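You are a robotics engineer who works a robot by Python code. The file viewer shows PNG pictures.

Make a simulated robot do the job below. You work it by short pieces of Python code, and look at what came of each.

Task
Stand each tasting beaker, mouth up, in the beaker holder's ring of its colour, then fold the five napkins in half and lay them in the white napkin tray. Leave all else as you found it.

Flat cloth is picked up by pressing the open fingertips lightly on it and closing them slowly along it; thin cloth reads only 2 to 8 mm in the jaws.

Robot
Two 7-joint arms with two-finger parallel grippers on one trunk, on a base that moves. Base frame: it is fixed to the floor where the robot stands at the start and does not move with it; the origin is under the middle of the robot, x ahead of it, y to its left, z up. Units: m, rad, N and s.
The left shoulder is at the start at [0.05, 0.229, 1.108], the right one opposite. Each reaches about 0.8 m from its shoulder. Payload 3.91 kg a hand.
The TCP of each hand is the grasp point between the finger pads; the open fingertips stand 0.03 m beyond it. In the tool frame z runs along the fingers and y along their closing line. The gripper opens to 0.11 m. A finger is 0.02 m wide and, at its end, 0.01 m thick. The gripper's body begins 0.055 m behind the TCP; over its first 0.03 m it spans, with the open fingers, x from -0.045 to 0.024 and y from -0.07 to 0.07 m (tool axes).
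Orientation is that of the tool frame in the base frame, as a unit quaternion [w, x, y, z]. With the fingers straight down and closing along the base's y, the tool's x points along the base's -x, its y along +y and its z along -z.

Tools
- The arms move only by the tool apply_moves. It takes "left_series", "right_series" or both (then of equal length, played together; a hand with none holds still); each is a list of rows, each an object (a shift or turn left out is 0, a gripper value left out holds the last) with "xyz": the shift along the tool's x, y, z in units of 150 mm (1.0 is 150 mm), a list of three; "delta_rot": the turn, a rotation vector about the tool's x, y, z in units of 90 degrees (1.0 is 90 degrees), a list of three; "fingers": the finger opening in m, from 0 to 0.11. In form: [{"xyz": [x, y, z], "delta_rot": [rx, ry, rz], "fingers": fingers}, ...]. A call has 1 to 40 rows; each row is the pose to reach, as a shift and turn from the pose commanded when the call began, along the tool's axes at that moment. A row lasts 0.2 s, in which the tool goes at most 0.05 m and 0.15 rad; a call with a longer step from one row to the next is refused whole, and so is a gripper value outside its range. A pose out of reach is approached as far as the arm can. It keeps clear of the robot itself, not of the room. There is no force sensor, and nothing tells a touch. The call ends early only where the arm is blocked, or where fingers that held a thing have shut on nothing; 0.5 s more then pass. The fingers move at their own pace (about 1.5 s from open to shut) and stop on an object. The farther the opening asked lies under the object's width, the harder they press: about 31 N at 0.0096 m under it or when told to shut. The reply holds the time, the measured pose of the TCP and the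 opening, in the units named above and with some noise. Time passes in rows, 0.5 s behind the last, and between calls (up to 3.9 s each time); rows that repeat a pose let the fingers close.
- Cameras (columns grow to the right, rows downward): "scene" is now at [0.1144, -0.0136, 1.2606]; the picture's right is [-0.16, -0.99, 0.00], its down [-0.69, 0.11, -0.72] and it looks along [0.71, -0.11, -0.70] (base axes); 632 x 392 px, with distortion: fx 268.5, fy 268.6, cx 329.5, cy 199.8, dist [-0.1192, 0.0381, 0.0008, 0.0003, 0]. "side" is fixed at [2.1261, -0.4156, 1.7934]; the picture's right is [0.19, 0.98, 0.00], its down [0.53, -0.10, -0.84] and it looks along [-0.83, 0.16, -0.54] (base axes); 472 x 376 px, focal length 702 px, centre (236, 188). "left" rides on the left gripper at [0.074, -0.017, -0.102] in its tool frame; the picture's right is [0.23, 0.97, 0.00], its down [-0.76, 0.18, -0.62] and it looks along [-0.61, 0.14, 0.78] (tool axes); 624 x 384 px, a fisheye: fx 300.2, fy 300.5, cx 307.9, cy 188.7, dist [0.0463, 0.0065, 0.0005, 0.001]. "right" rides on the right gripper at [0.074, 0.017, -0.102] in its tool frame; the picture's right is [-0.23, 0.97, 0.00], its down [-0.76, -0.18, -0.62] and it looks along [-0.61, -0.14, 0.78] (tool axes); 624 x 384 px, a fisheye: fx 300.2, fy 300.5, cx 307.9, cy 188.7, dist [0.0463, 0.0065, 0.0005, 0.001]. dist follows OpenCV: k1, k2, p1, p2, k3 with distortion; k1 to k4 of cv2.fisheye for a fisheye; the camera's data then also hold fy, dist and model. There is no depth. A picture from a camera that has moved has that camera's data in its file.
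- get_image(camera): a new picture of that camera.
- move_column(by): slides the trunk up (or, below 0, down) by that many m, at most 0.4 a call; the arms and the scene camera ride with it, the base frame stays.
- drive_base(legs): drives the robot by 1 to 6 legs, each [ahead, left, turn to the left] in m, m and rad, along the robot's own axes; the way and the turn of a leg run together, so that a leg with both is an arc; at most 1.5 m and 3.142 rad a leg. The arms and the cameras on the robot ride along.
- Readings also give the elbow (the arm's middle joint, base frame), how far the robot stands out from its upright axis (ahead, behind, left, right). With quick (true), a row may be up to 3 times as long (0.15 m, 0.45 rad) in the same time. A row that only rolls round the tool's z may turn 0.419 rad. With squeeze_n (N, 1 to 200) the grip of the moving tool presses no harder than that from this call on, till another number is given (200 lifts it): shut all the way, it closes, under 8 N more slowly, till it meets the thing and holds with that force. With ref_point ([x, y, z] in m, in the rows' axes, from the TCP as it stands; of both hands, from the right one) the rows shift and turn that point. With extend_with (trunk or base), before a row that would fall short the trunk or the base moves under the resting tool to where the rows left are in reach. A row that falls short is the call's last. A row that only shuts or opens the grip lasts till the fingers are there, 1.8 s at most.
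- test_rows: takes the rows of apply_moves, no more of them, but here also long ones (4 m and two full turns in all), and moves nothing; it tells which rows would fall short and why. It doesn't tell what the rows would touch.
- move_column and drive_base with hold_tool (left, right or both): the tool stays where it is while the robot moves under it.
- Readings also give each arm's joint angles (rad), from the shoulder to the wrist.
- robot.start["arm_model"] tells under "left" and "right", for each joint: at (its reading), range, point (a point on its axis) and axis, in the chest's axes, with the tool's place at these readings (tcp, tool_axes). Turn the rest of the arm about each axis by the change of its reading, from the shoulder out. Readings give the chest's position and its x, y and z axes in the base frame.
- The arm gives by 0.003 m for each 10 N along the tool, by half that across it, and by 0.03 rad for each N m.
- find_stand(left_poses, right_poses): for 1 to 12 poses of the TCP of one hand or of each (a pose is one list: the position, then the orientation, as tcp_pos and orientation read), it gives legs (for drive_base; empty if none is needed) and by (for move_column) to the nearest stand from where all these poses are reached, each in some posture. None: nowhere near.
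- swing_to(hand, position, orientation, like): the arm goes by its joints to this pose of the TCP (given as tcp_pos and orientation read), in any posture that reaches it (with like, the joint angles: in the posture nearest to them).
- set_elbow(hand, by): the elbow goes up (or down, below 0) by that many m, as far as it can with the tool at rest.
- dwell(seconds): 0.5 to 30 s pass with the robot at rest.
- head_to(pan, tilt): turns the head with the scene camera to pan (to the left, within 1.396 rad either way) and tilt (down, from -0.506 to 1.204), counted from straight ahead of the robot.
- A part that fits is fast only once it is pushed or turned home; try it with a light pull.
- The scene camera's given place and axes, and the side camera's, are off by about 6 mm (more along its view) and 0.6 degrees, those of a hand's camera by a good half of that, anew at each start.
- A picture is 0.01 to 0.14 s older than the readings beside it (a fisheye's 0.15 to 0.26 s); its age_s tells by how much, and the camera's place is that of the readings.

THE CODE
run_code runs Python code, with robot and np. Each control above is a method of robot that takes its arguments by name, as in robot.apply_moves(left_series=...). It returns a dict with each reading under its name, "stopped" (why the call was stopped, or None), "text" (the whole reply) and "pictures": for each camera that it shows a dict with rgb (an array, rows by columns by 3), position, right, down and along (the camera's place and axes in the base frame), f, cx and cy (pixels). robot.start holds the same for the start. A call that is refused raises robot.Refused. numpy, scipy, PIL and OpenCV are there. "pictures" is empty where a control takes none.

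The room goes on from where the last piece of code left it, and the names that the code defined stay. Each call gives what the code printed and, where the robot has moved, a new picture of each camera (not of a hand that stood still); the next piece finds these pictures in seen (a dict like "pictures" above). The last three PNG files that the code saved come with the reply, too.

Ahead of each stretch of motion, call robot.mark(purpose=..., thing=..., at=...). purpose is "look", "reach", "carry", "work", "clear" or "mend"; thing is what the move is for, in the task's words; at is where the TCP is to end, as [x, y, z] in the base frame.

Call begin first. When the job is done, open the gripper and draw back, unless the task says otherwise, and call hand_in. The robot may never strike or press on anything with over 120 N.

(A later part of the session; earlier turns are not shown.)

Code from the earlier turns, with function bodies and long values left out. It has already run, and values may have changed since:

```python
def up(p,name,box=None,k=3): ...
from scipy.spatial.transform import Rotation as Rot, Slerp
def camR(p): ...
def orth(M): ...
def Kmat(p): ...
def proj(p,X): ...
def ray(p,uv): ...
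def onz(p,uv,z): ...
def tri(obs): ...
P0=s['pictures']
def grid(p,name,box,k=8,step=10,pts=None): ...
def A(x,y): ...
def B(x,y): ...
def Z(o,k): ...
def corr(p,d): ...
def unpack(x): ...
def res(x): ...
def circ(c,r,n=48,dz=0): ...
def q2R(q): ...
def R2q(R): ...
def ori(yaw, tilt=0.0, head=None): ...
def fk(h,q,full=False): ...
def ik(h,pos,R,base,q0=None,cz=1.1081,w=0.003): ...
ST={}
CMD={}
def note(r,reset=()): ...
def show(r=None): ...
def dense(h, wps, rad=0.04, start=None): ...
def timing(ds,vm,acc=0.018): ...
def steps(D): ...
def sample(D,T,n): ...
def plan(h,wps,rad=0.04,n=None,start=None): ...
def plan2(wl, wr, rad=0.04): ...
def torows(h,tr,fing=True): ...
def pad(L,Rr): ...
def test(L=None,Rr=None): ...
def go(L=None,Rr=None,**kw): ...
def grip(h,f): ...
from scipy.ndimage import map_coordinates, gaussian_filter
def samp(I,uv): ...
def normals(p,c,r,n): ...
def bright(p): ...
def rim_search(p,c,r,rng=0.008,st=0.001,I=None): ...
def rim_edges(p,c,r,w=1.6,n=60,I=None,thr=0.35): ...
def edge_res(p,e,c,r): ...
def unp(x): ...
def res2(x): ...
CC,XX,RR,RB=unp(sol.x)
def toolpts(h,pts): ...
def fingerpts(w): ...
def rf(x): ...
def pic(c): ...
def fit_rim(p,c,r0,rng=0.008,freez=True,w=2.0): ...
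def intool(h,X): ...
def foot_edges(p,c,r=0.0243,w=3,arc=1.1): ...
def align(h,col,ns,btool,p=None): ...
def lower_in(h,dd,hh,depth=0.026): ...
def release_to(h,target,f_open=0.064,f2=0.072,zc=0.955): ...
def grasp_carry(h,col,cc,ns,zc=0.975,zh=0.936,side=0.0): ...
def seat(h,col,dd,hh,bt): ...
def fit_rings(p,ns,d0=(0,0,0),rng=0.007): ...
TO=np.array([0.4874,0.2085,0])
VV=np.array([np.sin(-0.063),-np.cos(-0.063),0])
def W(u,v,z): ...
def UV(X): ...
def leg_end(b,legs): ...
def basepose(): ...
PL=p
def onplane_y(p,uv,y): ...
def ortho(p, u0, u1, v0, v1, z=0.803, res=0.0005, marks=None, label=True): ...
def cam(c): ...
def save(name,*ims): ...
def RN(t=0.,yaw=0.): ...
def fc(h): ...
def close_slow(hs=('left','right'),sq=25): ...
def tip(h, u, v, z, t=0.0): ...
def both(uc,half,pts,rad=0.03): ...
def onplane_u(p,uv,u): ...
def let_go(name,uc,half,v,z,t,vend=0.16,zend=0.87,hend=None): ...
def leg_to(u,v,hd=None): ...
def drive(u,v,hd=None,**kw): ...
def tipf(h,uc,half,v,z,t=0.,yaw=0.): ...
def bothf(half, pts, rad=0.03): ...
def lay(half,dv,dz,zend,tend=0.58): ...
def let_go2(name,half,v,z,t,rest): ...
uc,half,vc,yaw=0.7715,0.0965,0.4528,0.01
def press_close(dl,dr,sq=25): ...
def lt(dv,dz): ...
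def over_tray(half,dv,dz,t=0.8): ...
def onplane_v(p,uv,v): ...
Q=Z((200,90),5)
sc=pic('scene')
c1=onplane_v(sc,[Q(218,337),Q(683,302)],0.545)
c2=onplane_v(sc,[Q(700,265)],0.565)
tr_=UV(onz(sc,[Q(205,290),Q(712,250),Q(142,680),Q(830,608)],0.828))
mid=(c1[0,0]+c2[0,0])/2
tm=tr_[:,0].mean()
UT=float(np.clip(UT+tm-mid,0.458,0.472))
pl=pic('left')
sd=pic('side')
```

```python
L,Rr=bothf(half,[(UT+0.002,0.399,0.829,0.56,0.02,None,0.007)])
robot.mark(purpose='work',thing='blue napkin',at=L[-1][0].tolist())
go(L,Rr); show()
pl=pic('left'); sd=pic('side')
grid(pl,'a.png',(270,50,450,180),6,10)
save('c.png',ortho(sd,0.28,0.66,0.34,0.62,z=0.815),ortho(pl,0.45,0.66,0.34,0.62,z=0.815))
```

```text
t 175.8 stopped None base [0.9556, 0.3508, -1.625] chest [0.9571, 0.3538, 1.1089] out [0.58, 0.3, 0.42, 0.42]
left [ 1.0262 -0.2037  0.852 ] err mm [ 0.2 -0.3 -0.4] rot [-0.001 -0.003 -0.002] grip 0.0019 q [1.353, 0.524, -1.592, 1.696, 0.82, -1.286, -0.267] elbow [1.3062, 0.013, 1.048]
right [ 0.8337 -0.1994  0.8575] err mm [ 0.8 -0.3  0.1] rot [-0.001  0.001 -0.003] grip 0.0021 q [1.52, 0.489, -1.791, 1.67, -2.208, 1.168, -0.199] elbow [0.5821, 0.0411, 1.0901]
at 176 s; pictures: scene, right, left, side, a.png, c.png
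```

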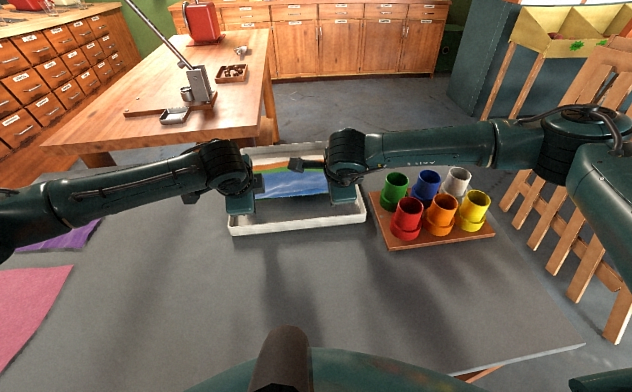

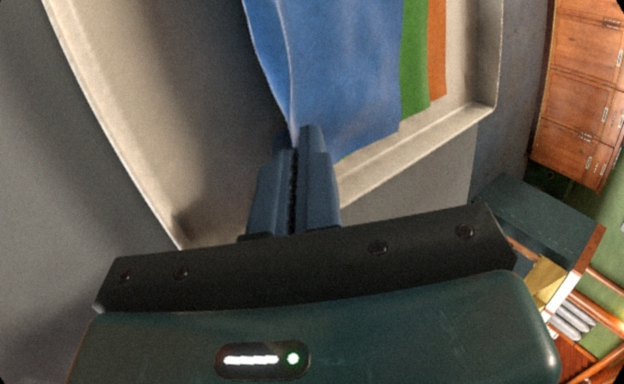

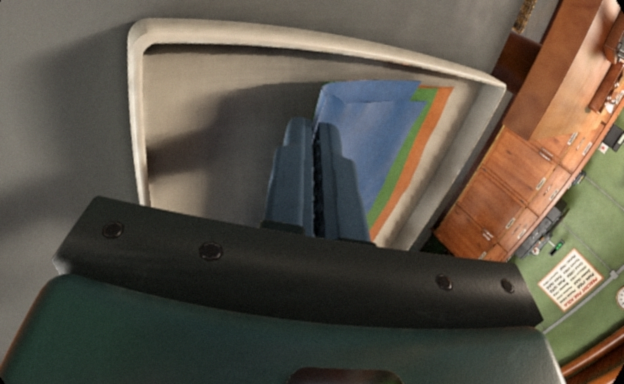

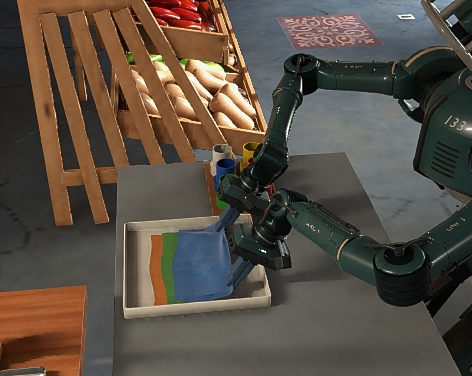

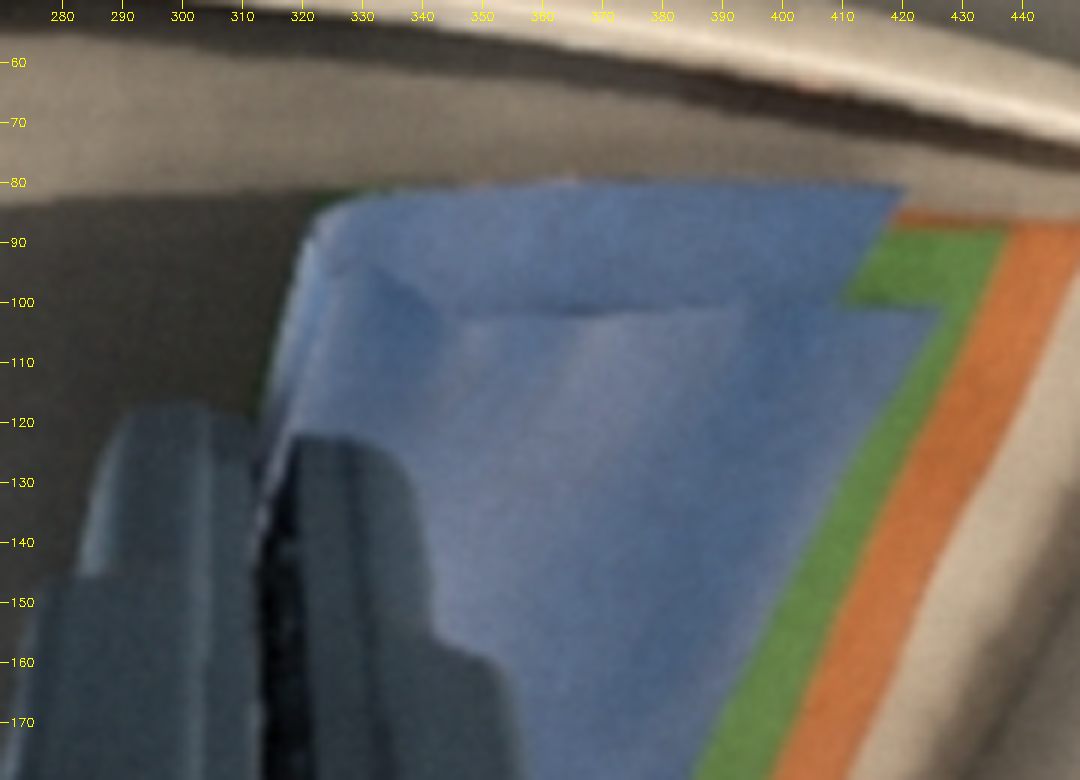

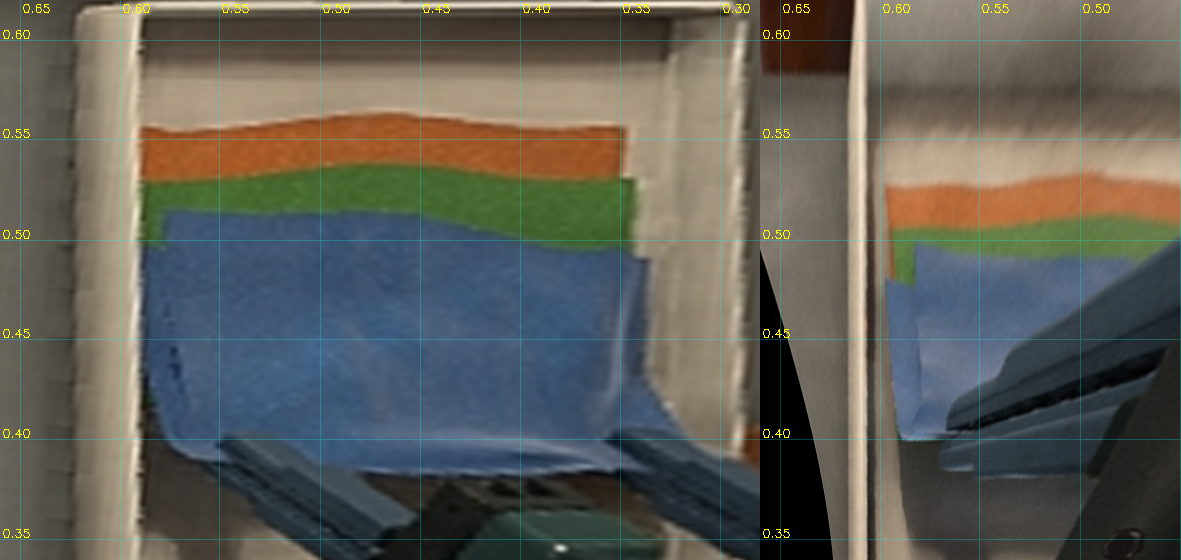

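```python
def let_go3(name,half,u,v,z,t,yaw,rest):
    e=rest[-1]
    robot.mark(purpose='clear',thing=name,at=tipf('left',e[0],half,e[1],e[2],e[3],e[4])[0].tolist())
    a,b=[tipf(h,u,half,v,z+0.003,t,yaw) for h in('left','right')]
    go([(*a,0.024)],[(*b,0.024)]); print(ST['left_grip_width'],ST['right_grip_width'])
    back=0.05
    L,Rr=bothf(half,[(u,v-back*np.sin(t)*0.9,z+0.003+back*np.cos(t),t,yaw,0.03,0.016)]+rest,rad=0.03)
    r=test(L,Rr); assert 'every row' in r['text']
    go(L,Rr); show()
let_go3('blue napkin',half,UT+0.002,0.399,0.829,0.56,0.02,[(0.462,0.29,0.905,0.25,0,0.045,0.04),(0.462,0.22,0.875,0,0,0.056,0.04)])
sd=pic('side'); up(sd,'a.png',(100,190,300,330),5)
save('b.png',ortho(sd,0.28,0.66,0.28,0.66,z=0.815),ortho(pic('scene'),0.28,0.66,0.28,0.66,z=0.815))
b62=np.array([0.201,-0.0767,-0.0642]); Rb=Rot.from_rotvec([0,0,b62[2]])
def opy(p,uv,y,b=b62):
    Rb=Rot.from_rotvec([0,0,b[2]]); o=Rb.inv().apply(p['position']-[b[0],b[1],0]); d=Rb.inv().apply(ray(p,uv)); t=(y-o[1])/d[:,1]; return o+d*t[:,None]
for y in(0.17,0.19,0.21): print(y,opy(PL,[(203,13),(200,24),(8,45)],y).round(3).tolist())
for y in(-0.08,-0.1,-0.12): print(y,opy(PL,[(199,127),(168,70)],y).round(3).tolist())
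print('leg',UV(onz(corr(P0['scene'],CC['scene']),[(219,249),(239,248),(441,234),(462,233)],0.765)),UV(onz(corr(P0['scene'],CC['scene']),[(393,334),(401,335)],0.0)))
```

```text
0.0239 0.0239
10 rows: every row is in reach
t 178.9 stopped None base [0.9556, 0.3508, -1.625] chest [0.9569, 0.3537, 1.1041] out [0.45, 0.3, 0.45, 0.45]
left [ 1.0317 -0.0426  0.9027] err mm [ 0.5 -0.4 -0.3] rot [-0.    -0.002 -0.001] grip 0.0548 q [1.435, 0.593, -1.454, 1.986, 1.485, -1.653, -0.199] elbow [1.325, 0.0168, 1.07]
right [ 0.8387 -0.0339  0.908 ] err mm [0.4 0.2 0. ] rot [-0.004 -0.002 -0.001] grip 0.055 q [1.634, 0.6, -1.662, 1.983, -1.55, 1.497, -0.18] elbow [0.553, 0.0589, 1.1189]
0.17 [[0.076, 0.17, 0.25], [0.123, 0.17, 0.411], [-0.161, 0.17, 0.677]]
0.19 [[0.116, 0.19, 0.377], [0.156, 0.19, 0.513], [-0.085, 0.19, 0.739]]
0.21 [[0.157, 0.21, 0.503], [0.19, 0.21, 0.615], [-0.009, 0.21, 0.8]]
-0.08 [[0.144, -0.08, 0.432], [-0.101, -0.08, 0.063]]
-0.1 [[0.133, -0.1, 0.398], [-0.124, -0.1, 0.009]]
-0.12 [[0.123, -0.12, 0.364], [-0.148, -0.12, -0.044]]
leg [[ 0.0034  0.0313  0.765 ]
 [ 0.0029  0.0767  0.765 ]
 [ 0.0008  0.5451  0.765 ]
 [-0.0016  0.5983  0.765 ]] [[0.0214 0.5751 0.    ]
 [0.0128 0.6104 0.    ]]
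at 179 s; pictures: scene, right, left, side, a.png, b.png
```

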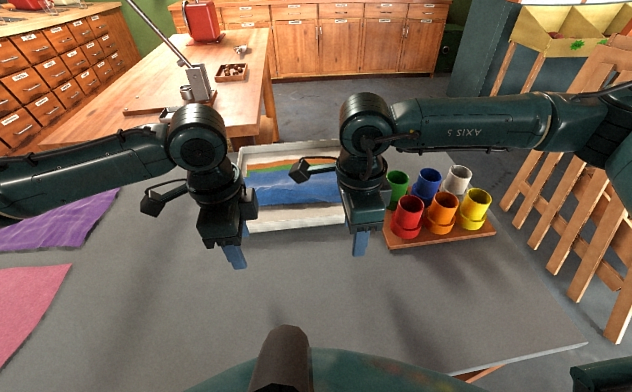

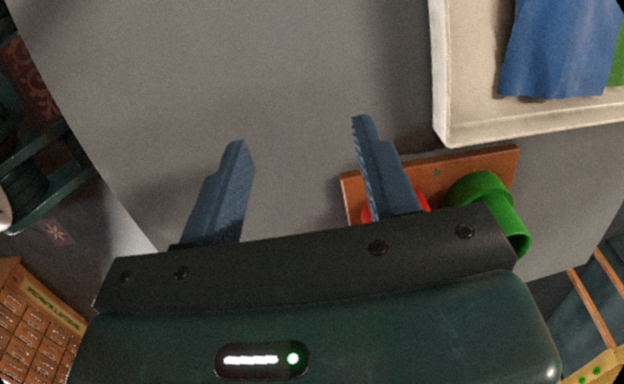

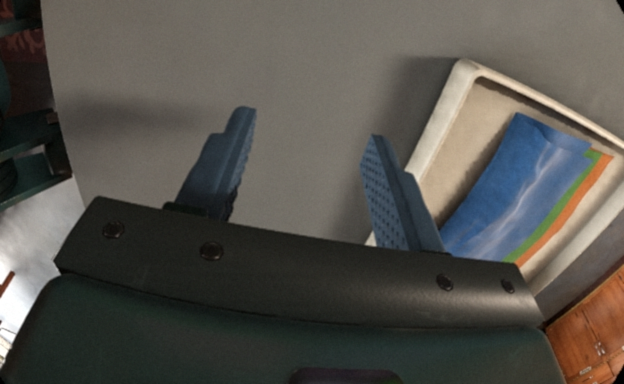

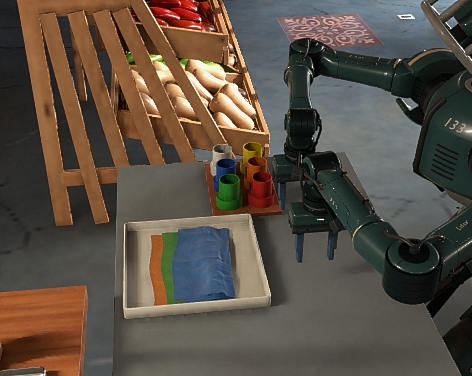

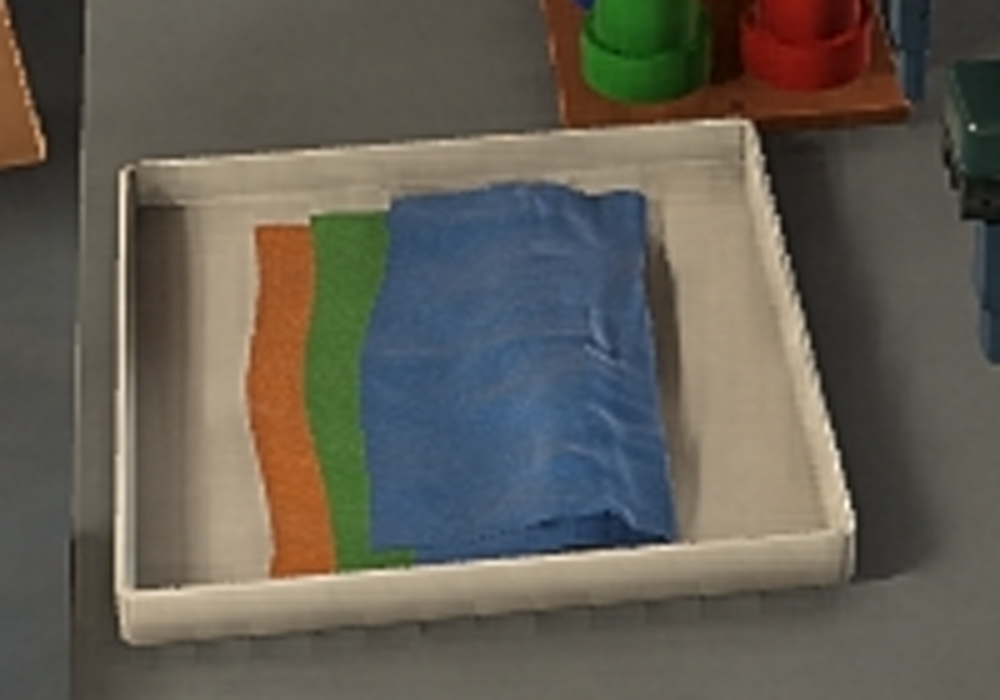

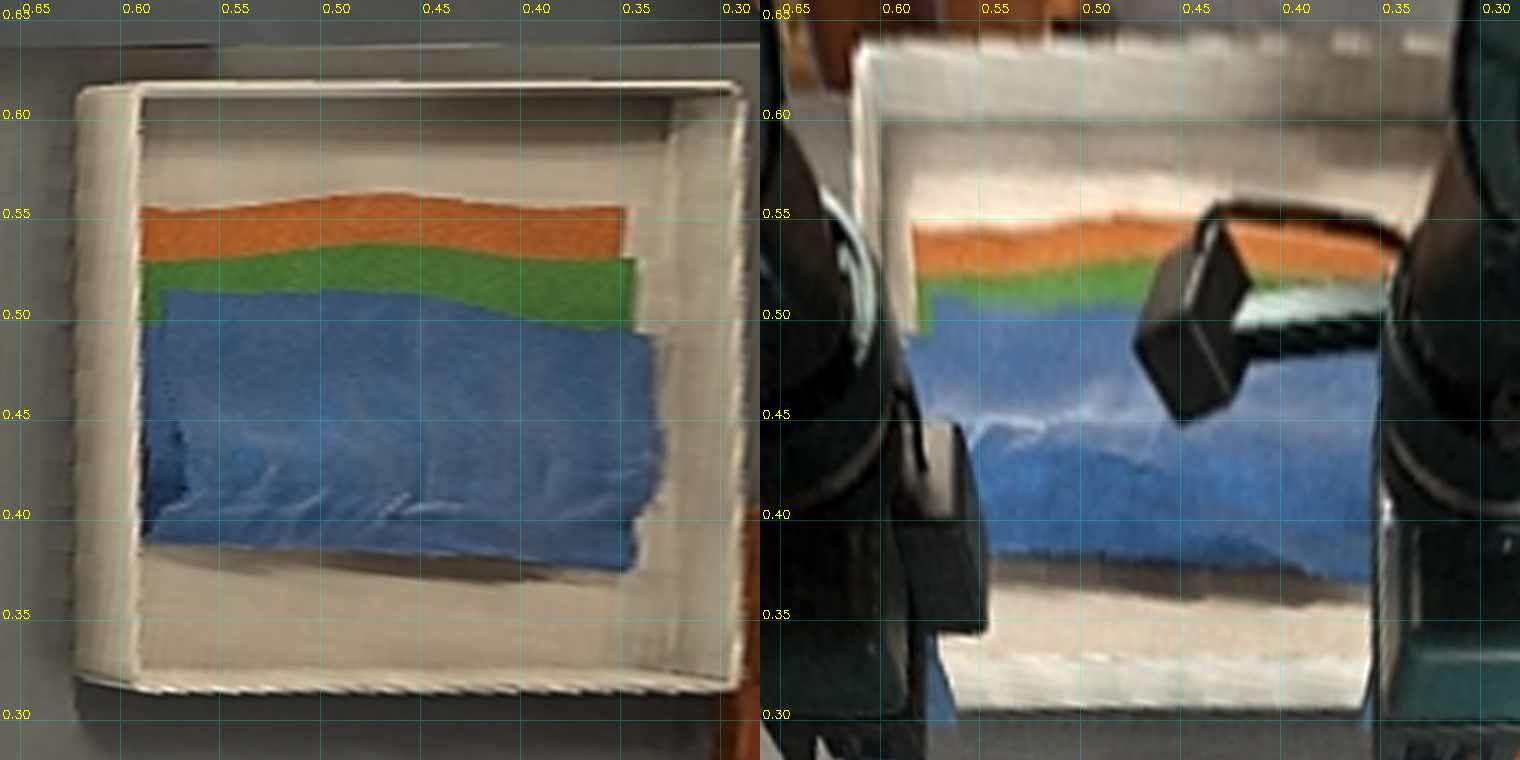

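```python
robot.mark(purpose='reach',thing='pink napkin',at=W(1.15,0.158,0.828).tolist())
drive(1.052,-0.23); show()
PG={c:pic(c) for c in('left','right','scene','side')}
print(fc('left'),fc('right'))
save('a.png',*[ortho(PG[c],0.90,1.22,0.0,0.32,marks=[fc(c)[:2]]) for c in('left','right')])
save('b.png',ortho(PG['scene'],0.85,1.25,-0.02,0.66,res=0.0008))
```

```text
leg [-0.053  0.593 -0.009] now [ 0.9848 -0.2223] heading err -0.0003 stopped in leg 1: the robot was blocked (the scanner: something stands in the base's way); the commanded pose is now the measured one
t 188.0 stopped stopped in leg 1: the robot was blocked (the scanner: something stands in the base's way); the commanded pose is now the measured one base [1.4843, 0.368, -1.633] chest [1.4842, 0.3684, 1.104] out [0.45, 0.3, 0.45, 0.45]
left [ 1.5553 -0.0293  0.9029] err mm [0. 0. 0.] rot [0. 0. 0.] grip 0.0548 q [1.436, 0.593, -1.456, 1.984, 1.484, -1.655, -0.199] elbow [1.8489, 0.0291, 1.07]
right [ 1.3623 -0.0185  0.9079] err mm [0. 0. 0.] rot [0. 0. 0.] grip 0.055 q [1.634, 0.599, -1.662, 1.983, -1.55, 1.497, -0.18] elbow [1.078, 0.0767, 1.1189]
[1.0803 0.1672 0.8759] [0.8905 0.1711 0.8739]
at 188 s; pictures: scene, right, left, side, a.png, b.png
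```

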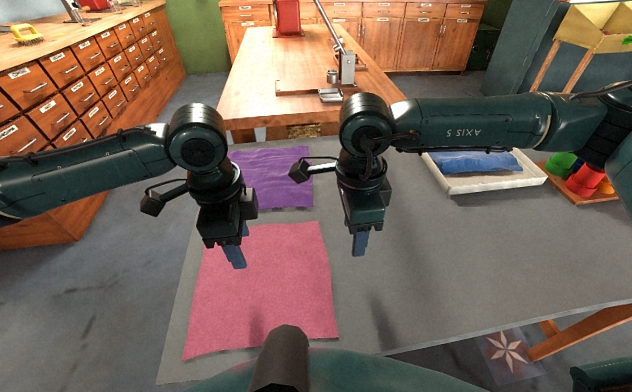

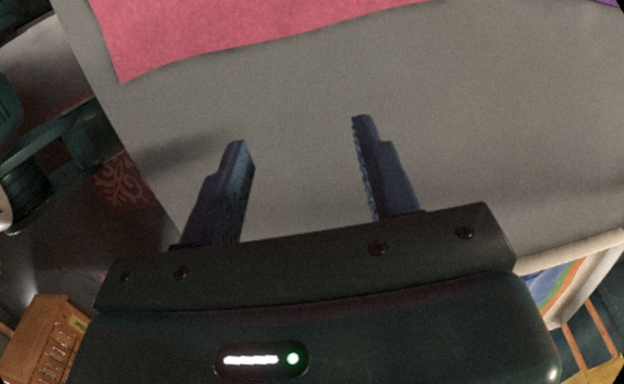

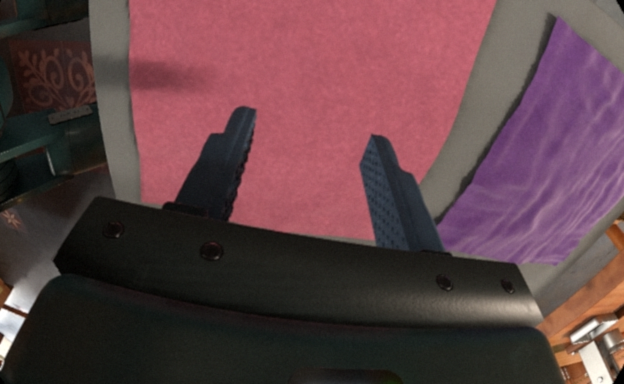

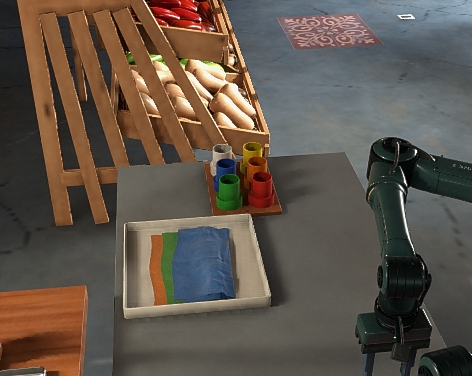

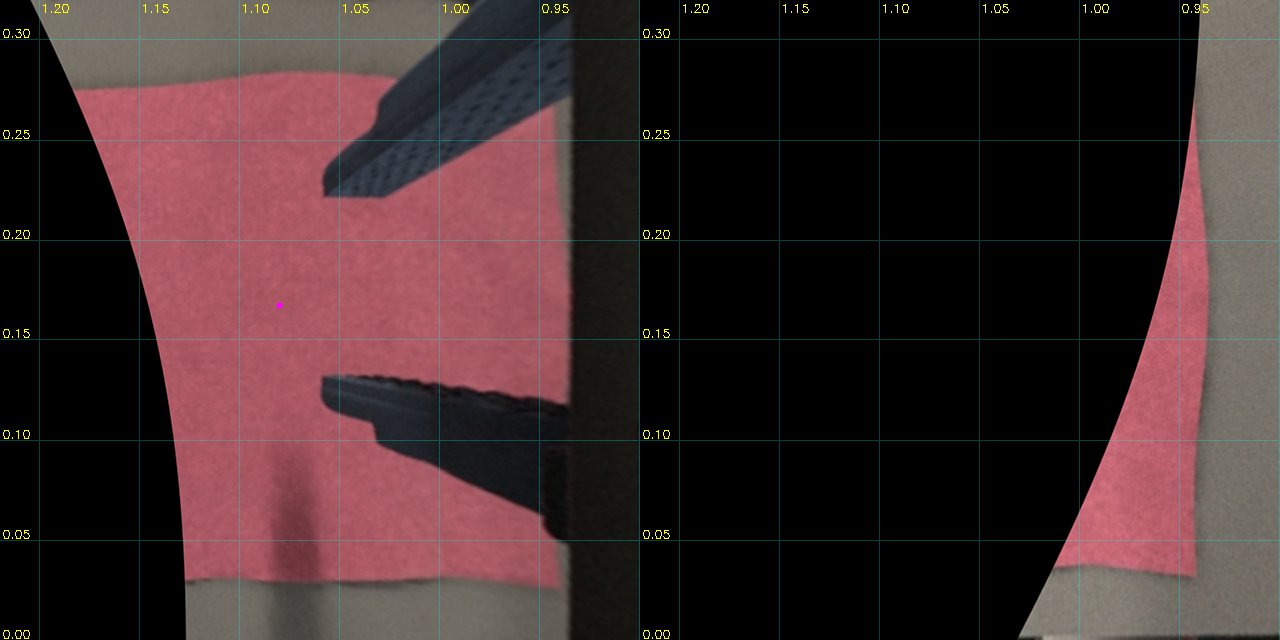

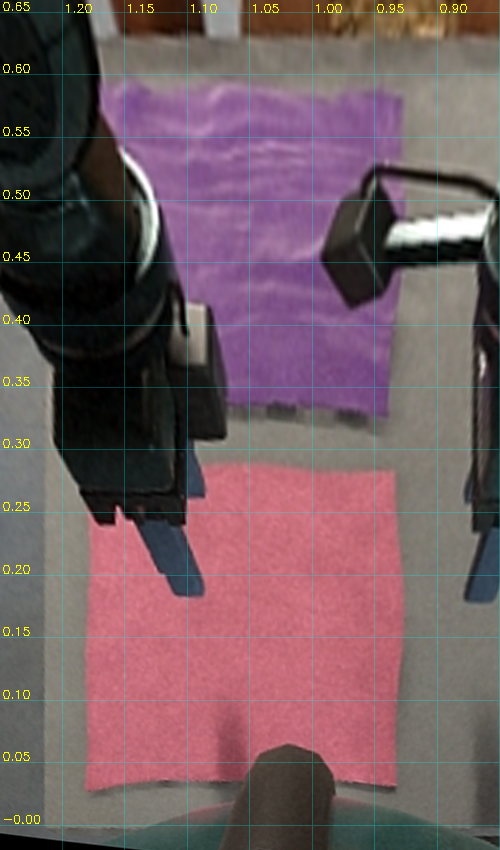

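```python
uc,half,vc,yaw=1.0605,0.0955,0.159,0.0
L,Rr=bothf(half,[(uc,vc,0.835,0,yaw,0.054,0.035),(uc,vc,0.812,0,yaw,0.054,0.02),(uc,vc,0.7968,0,yaw,0.054,0.006)],rad=0.012)
r=test(L,Rr); assert 'every row' in r['text']
robot.mark(purpose='reach',thing='pink napkin',at=L[-1][0].tolist())
go(L,Rr); show()
def edges_v(h,col,p=None,z=0.801):
    # near and far edge of the napkin along v, on the finger's line, seen by that hand's camera
    p=pic(h) if p is None else p; c=fc(h); out=[]
    I=gaussian_filter(p['rgb'].astype(float),(0.7,0.7,0)); sat=(I.max(2)-I.min(2))/(I.max(2)+8)
    for du in((0.012,0.004) if h=='left' else (0.0,-0.012)):
        vs=np.arange(-0.16,0.16,0.0005); X=np.array([W(c[0]+du,c[1]+v,z) for v in vs]); sv=samp(sat,proj(p,X))
        ref=np.nanmedian(sv[(abs(vs)>0.06)&(abs(vs)<0.085)]); m=sv>(ref+0.1)/2; r_=[]
        for sg in(-1,1):
            i=np.argmin(abs(vs-sg*0.075))
            while 0<i<len(vs)-1 and m[i]: i+=sg
            r_.append(vs[i])
        out.append(r_)
    return np.mean(out,0).round(4)
print(edges_v('left','pink'),edges_v('right','pink'))
save('a.png',*[ortho(pic(c),0.90,1.22,0.0,0.32,z=0.801,marks=[fc(c)[:2]]) for c in('left','right')])
```

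```text
8 rows: every row is in reach
t 190.2 stopped None base [1.4843, 0.368, -1.633] chest [1.4839, 0.3691, 1.1041] out [0.44, 0.3, 0.51, 0.37]
left [ 1.6309 -0.0187  0.8274] err mm [-0.4  0.3  2.6] rot [ 0.002 -0.006 -0.005] grip 0.0548 q [1.272, 0.841, -1.527, 2.077, 1.311, -1.517, -0.337] elbow [1.9141, 0.079, 1.04]
right [ 1.4404 -0.0106  0.8328] err mm [-0.1  0.3  3. ] rot [-0.006 -0.002 -0.001] grip 0.0542 q [1.489, 0.34, -1.744, 1.848, -1.707, 1.398, -0.044] elbow [1.1489, 0.0411, 1.0762]
[-0.129   0.1268] [-0.1252  0.1275]
at 190 s; pictures: scene, right, left, side, a.png
```

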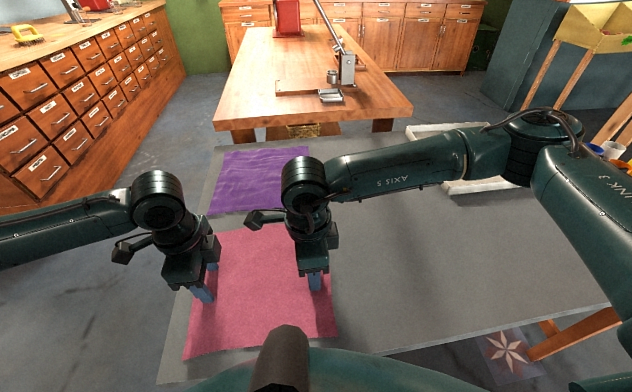

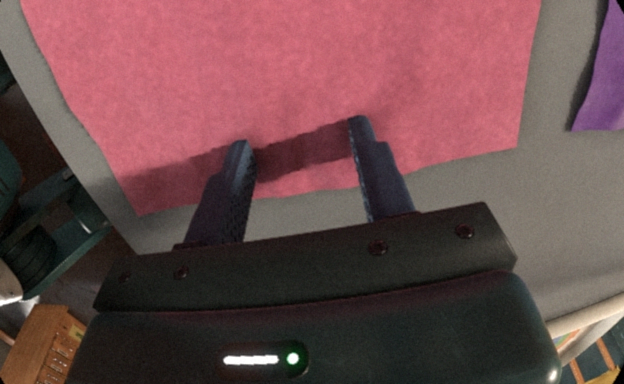

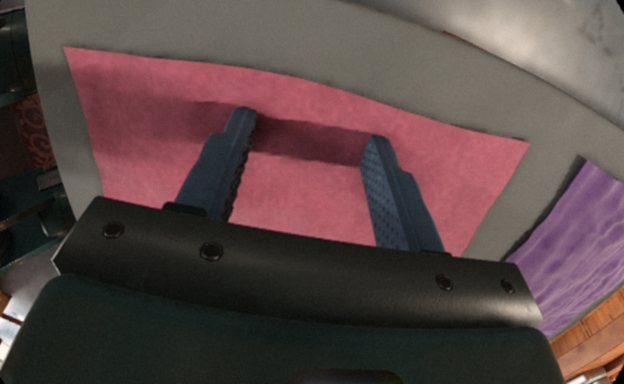

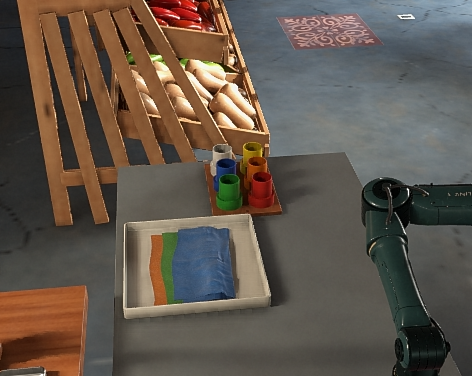

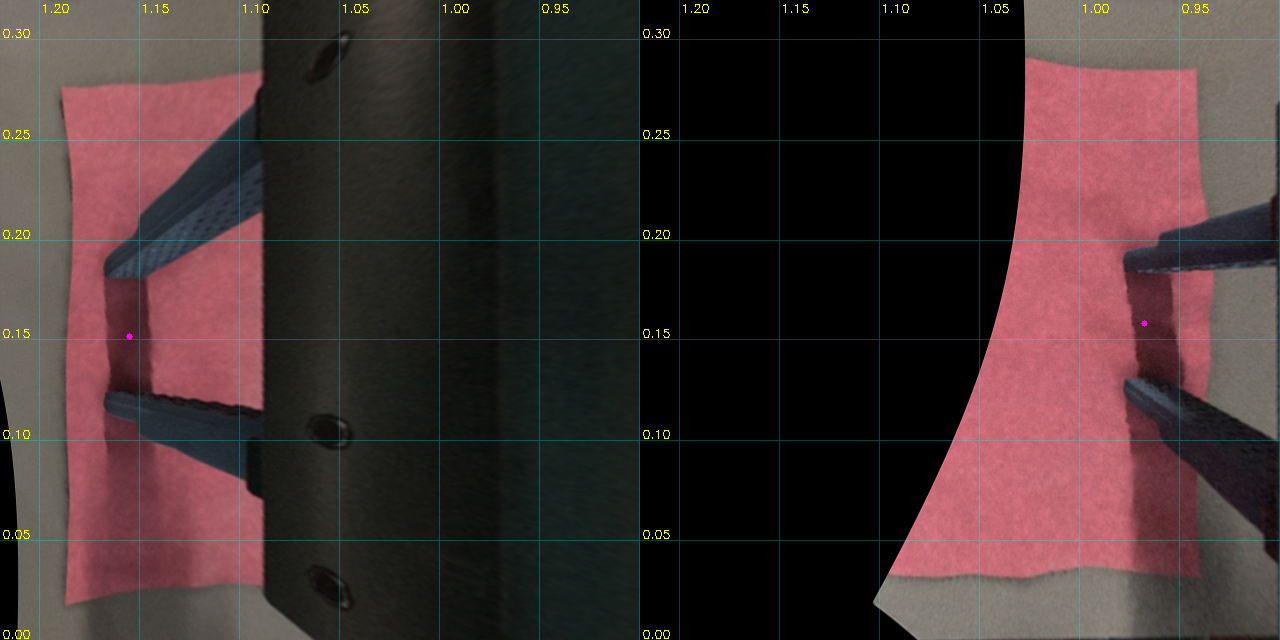

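```python
def closeto(fs,sq=25):
    return go(*[[(CMD[h][0].copy(),CMD[h][1],float(f)) for f in fs] for h in('left','right')],squeeze_n=sq)
robot.mark(purpose='work',thing='pink napkin',at=CMD['left'][0].tolist())
closeto([0.046,0.038]); show()
print(edges_v('left','pink'),edges_v('right','pink'))
up(np.hstack([pic('left')['rgb'][:260,40:560],pic('right')['rgb'][:260,60:580]]),'a.png',None,1.5)
```

```text
t 191.5 stopped None base [1.4843, 0.368, -1.633] chest [1.4839, 0.3692, 1.1039] out [0.44, 0.3, 0.51, 0.37]
left [ 1.6306 -0.0183  0.8274] err mm [-0.7  0.7  2.6] rot [-0.    -0.002  0.001] grip 0.0359 q [1.271, 0.843, -1.525, 2.079, 1.311, -1.515, -0.33] elbow [1.9141, 0.079, 1.04]
right [ 1.4407 -0.011   0.8328] err mm [ 0.2 -0.1  3. ] rot [-0.004 -0.004  0.001] grip 0.0357 q [1.489, 0.339, -1.744, 1.845, -1.705, 1.398, -0.047] elbow [1.1489, 0.0411, 1.0762]
[-0.1187  0.1168] [-0.1162  0.118 ]
at 192 s; pictures: scene, right, left, side, a.png
```

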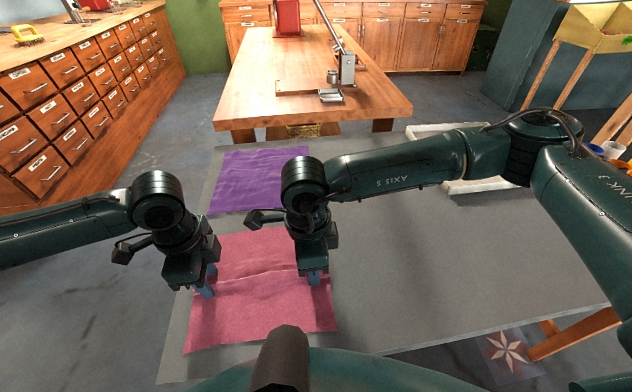

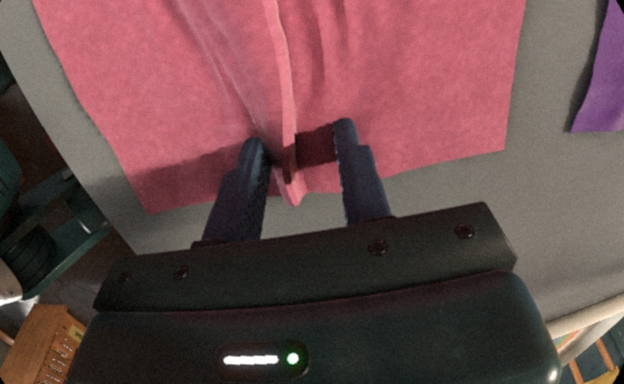

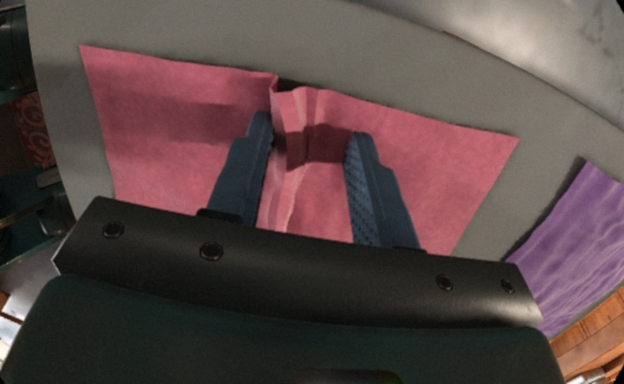

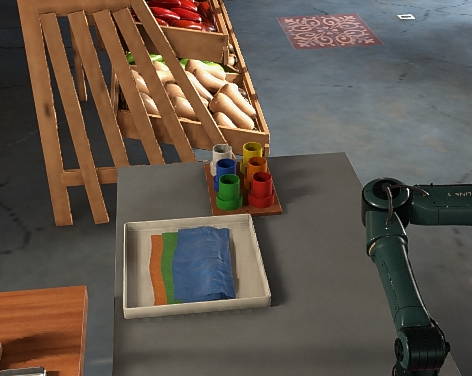

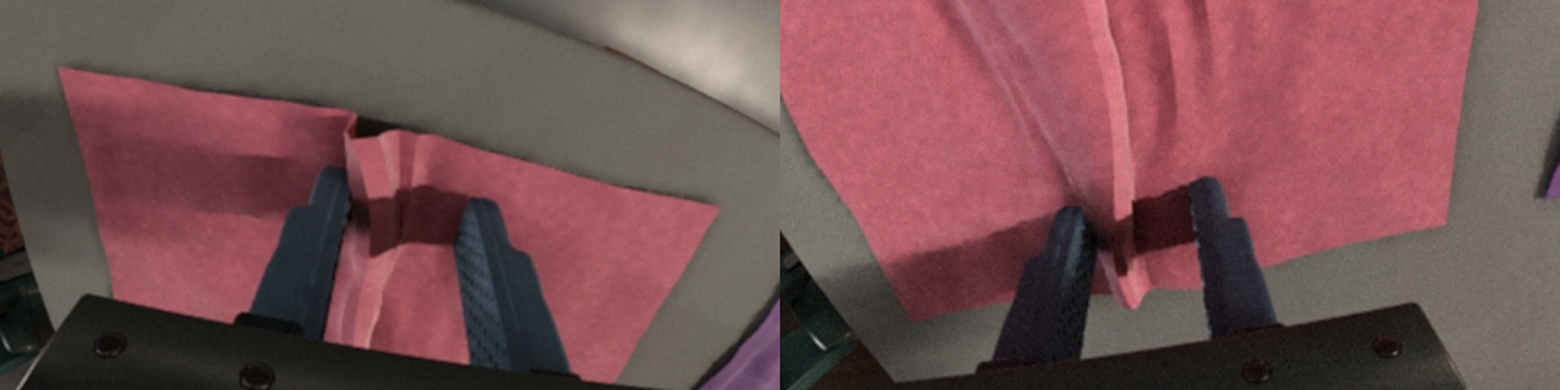

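```python
closeto([0.028,0.019,0.010,0.0]); show()
el,er=edges_v('left','pink'),edges_v('right','pink'); print(el,er)
up(np.hstack([pic('left')['rgb'][:260,40:560],pic('right')['rgb'][:260,60:580]]),'a.png',None,1.5)
if min(ST['left_grip_width'],ST['right_grip_width'])>0.001 and abs(el.sum())<0.008 and abs(er.sum())<0.008:
    L,Rr=bothf(half,[(uc,vc,0.90,0,0,None,0.024),(uc-0.02,vc+0.02,0.962,0,0,None,0.024)])
    robot.mark(purpose='work',thing='pink napkin',at=L[-1][0].tolist())
    go(L,Rr); show()
```

```text
t 193.7 stopped None base [1.4843, 0.368, -1.633] chest [1.484, 0.3691, 1.1039] out [0.44, 0.3, 0.51, 0.37]
left [ 1.6303 -0.0184  0.8274] err mm [-1.   0.6  2.6] rot [-0.004 -0.002 -0.005] grip 0.0021 q [1.271, 0.843, -1.525, 2.08, 1.307, -1.513, -0.333] elbow [1.9141, 0.079, 1.04]
right [ 1.4412 -0.0104  0.8328] err mm [0.7 0.5 3. ] rot [-0.002 -0.006  0.003] grip 0.0021 q [1.487, 0.34, -1.742, 1.845, -1.703, 1.396, -0.051] elbow [1.1489, 0.0411, 1.0762]
[-0.1007  0.11  ] [-0.0995  0.1135]
at 194 s; pictures: scene, right, left, side, a.png
```

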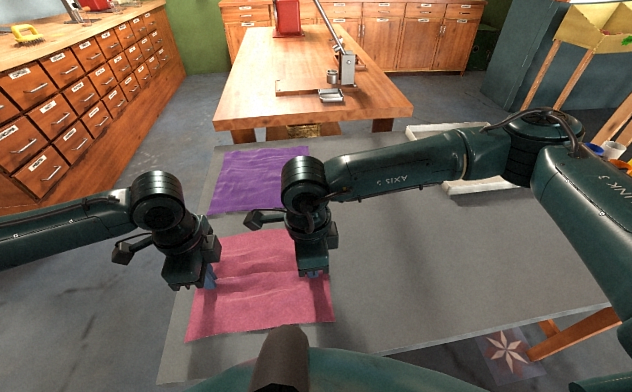

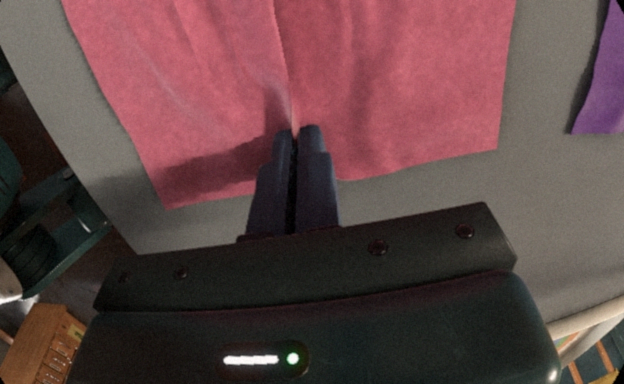

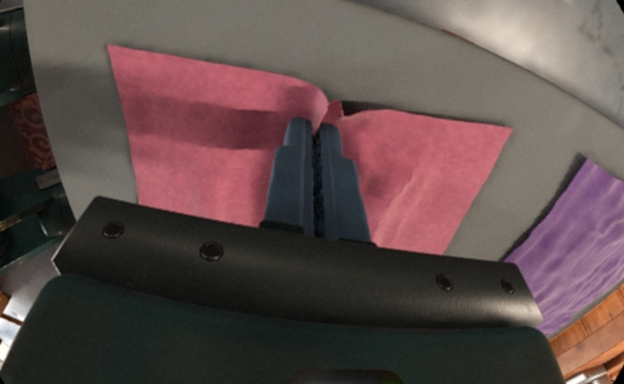

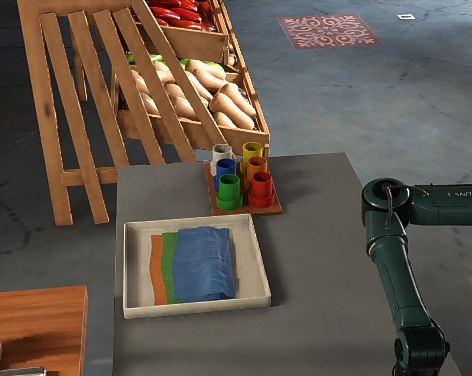

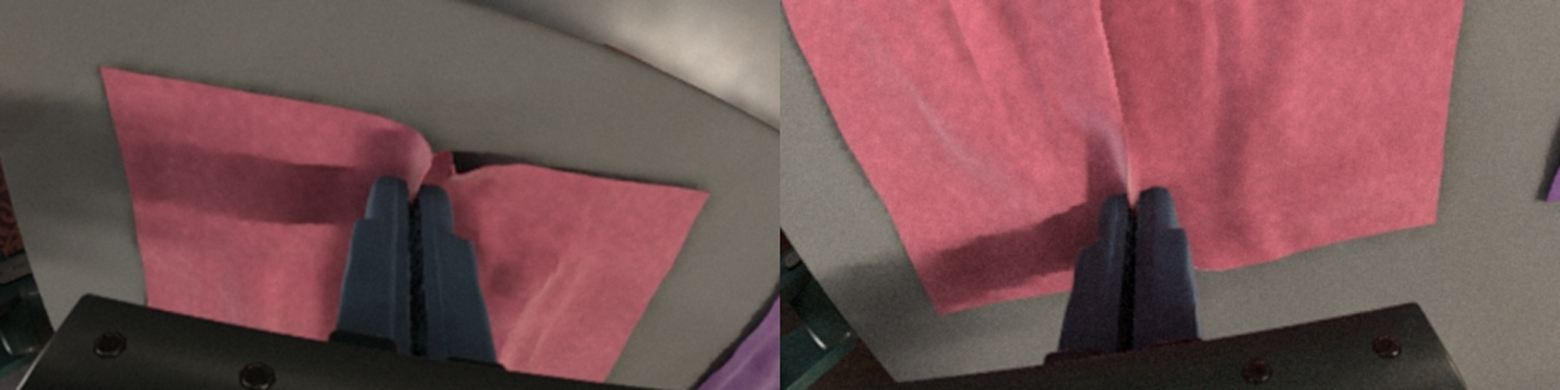

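```python
def enh(p):
    im=p['rgb'].astype(float); im=np.clip((im/255)**0.8*1.15,0,1); return {'rgb':(im*255).astype(np.uint8)}
grid(enh(pic('left')),'a.png',(260,70,420,170),7,10)
grid(enh(pic('right')),'b.png',(220,0,380,190),5,10)
grid(enh(pic('scene')),'c.png',(175,220,345,350),6,10)
```

```text
at 194 s; pictures: a.png, b.png, c.png
```

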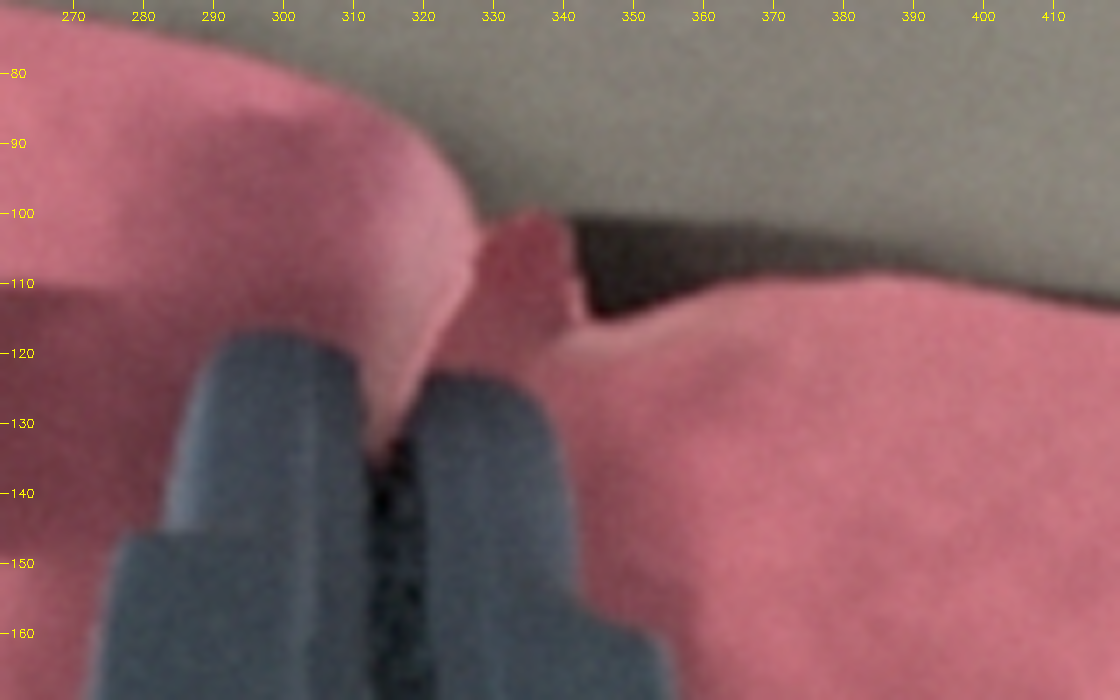

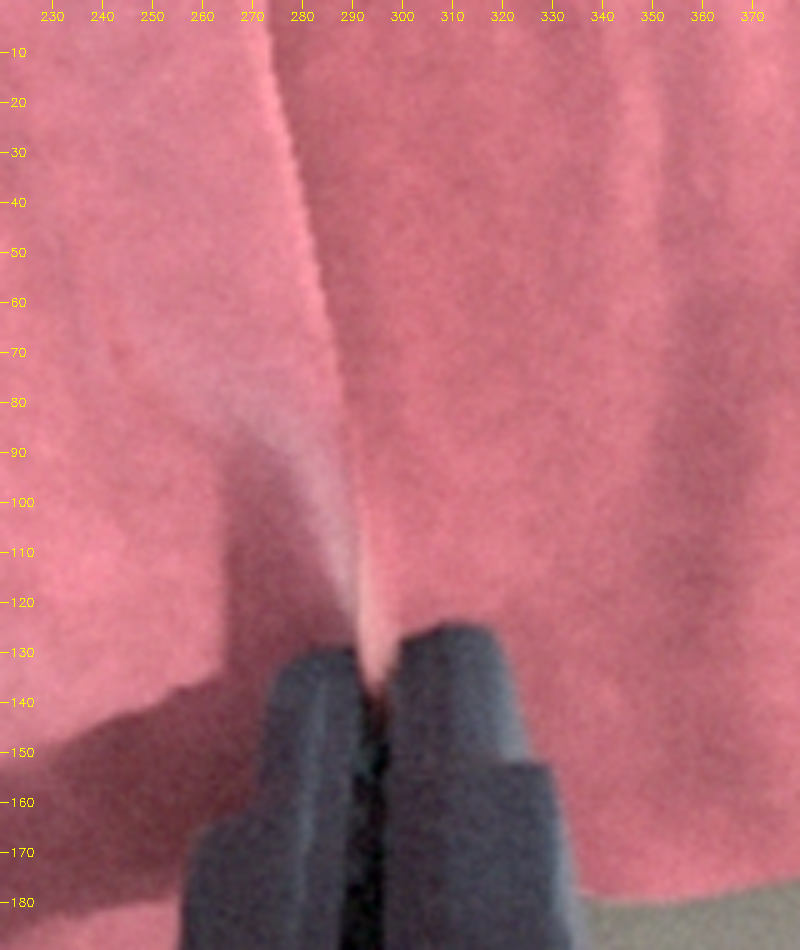

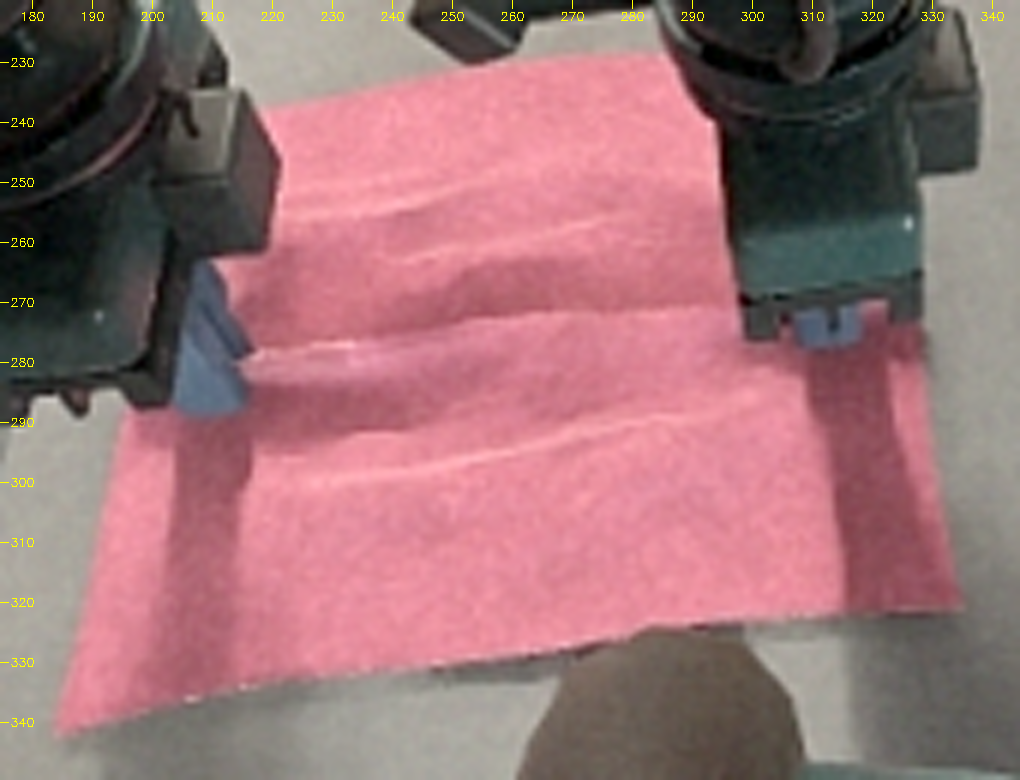

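```python
robot.mark(purpose='mend',thing='pink napkin',at=tipf('left',uc,half,vc+0.008,0.7975,-0.015)[0].tolist())
def pair(u,half,v,z,t,yaw,f): return [(*tipf(h,u,half,v,z,t,yaw),f) for h in('left','right')]
rows=[pair(uc,half,vc,0.804,0,0,0.014),pair(uc,half,vc+0.003,0.809,-0.008,0,0.028),pair(uc,half,vc+0.008,0.811,-0.015,0,0.034)]
go([r_[0] for r_ in rows],[r_[1] for r_ in rows]); show()
print(edges_v('left','pink'),edges_v('right','pink'))
up(np.hstack([pic('left')['rgb'][:260,40:560],pic('right')['rgb'][:260,60:580]]),'a.png',None,1.5)
grid(enh(pic('left')),'b.png',(240,60,420,170),6,10)
```

```text
t 194.7 stopped None base [1.4843, 0.368, -1.633] chest [1.4841, 0.3683, 1.1038] out [0.45, 0.3, 0.5, 0.37]
left [ 1.6308 -0.0271  0.8391] err mm [-0.   0.3  0.1] rot [-0.003 -0.003  0.001] grip 0.0336 q [1.295, 0.833, -1.503, 2.051, 1.354, -1.543, -0.353] elbow [1.9109, 0.0761, 1.044]
right [ 1.4398 -0.019   0.8443] err mm [-0.1  0.4  0.3] rot [0.001 0.    0.003] grip 0.0344 q [1.504, 0.339, -1.719, 1.815, -1.658, 1.422, -0.087] elbow [1.1491, 0.0409, 1.0811]
[-0.1147  0.1185] [-0.117  0.117]
at 195 s; pictures: scene, right, left, side, a.png, b.png
```

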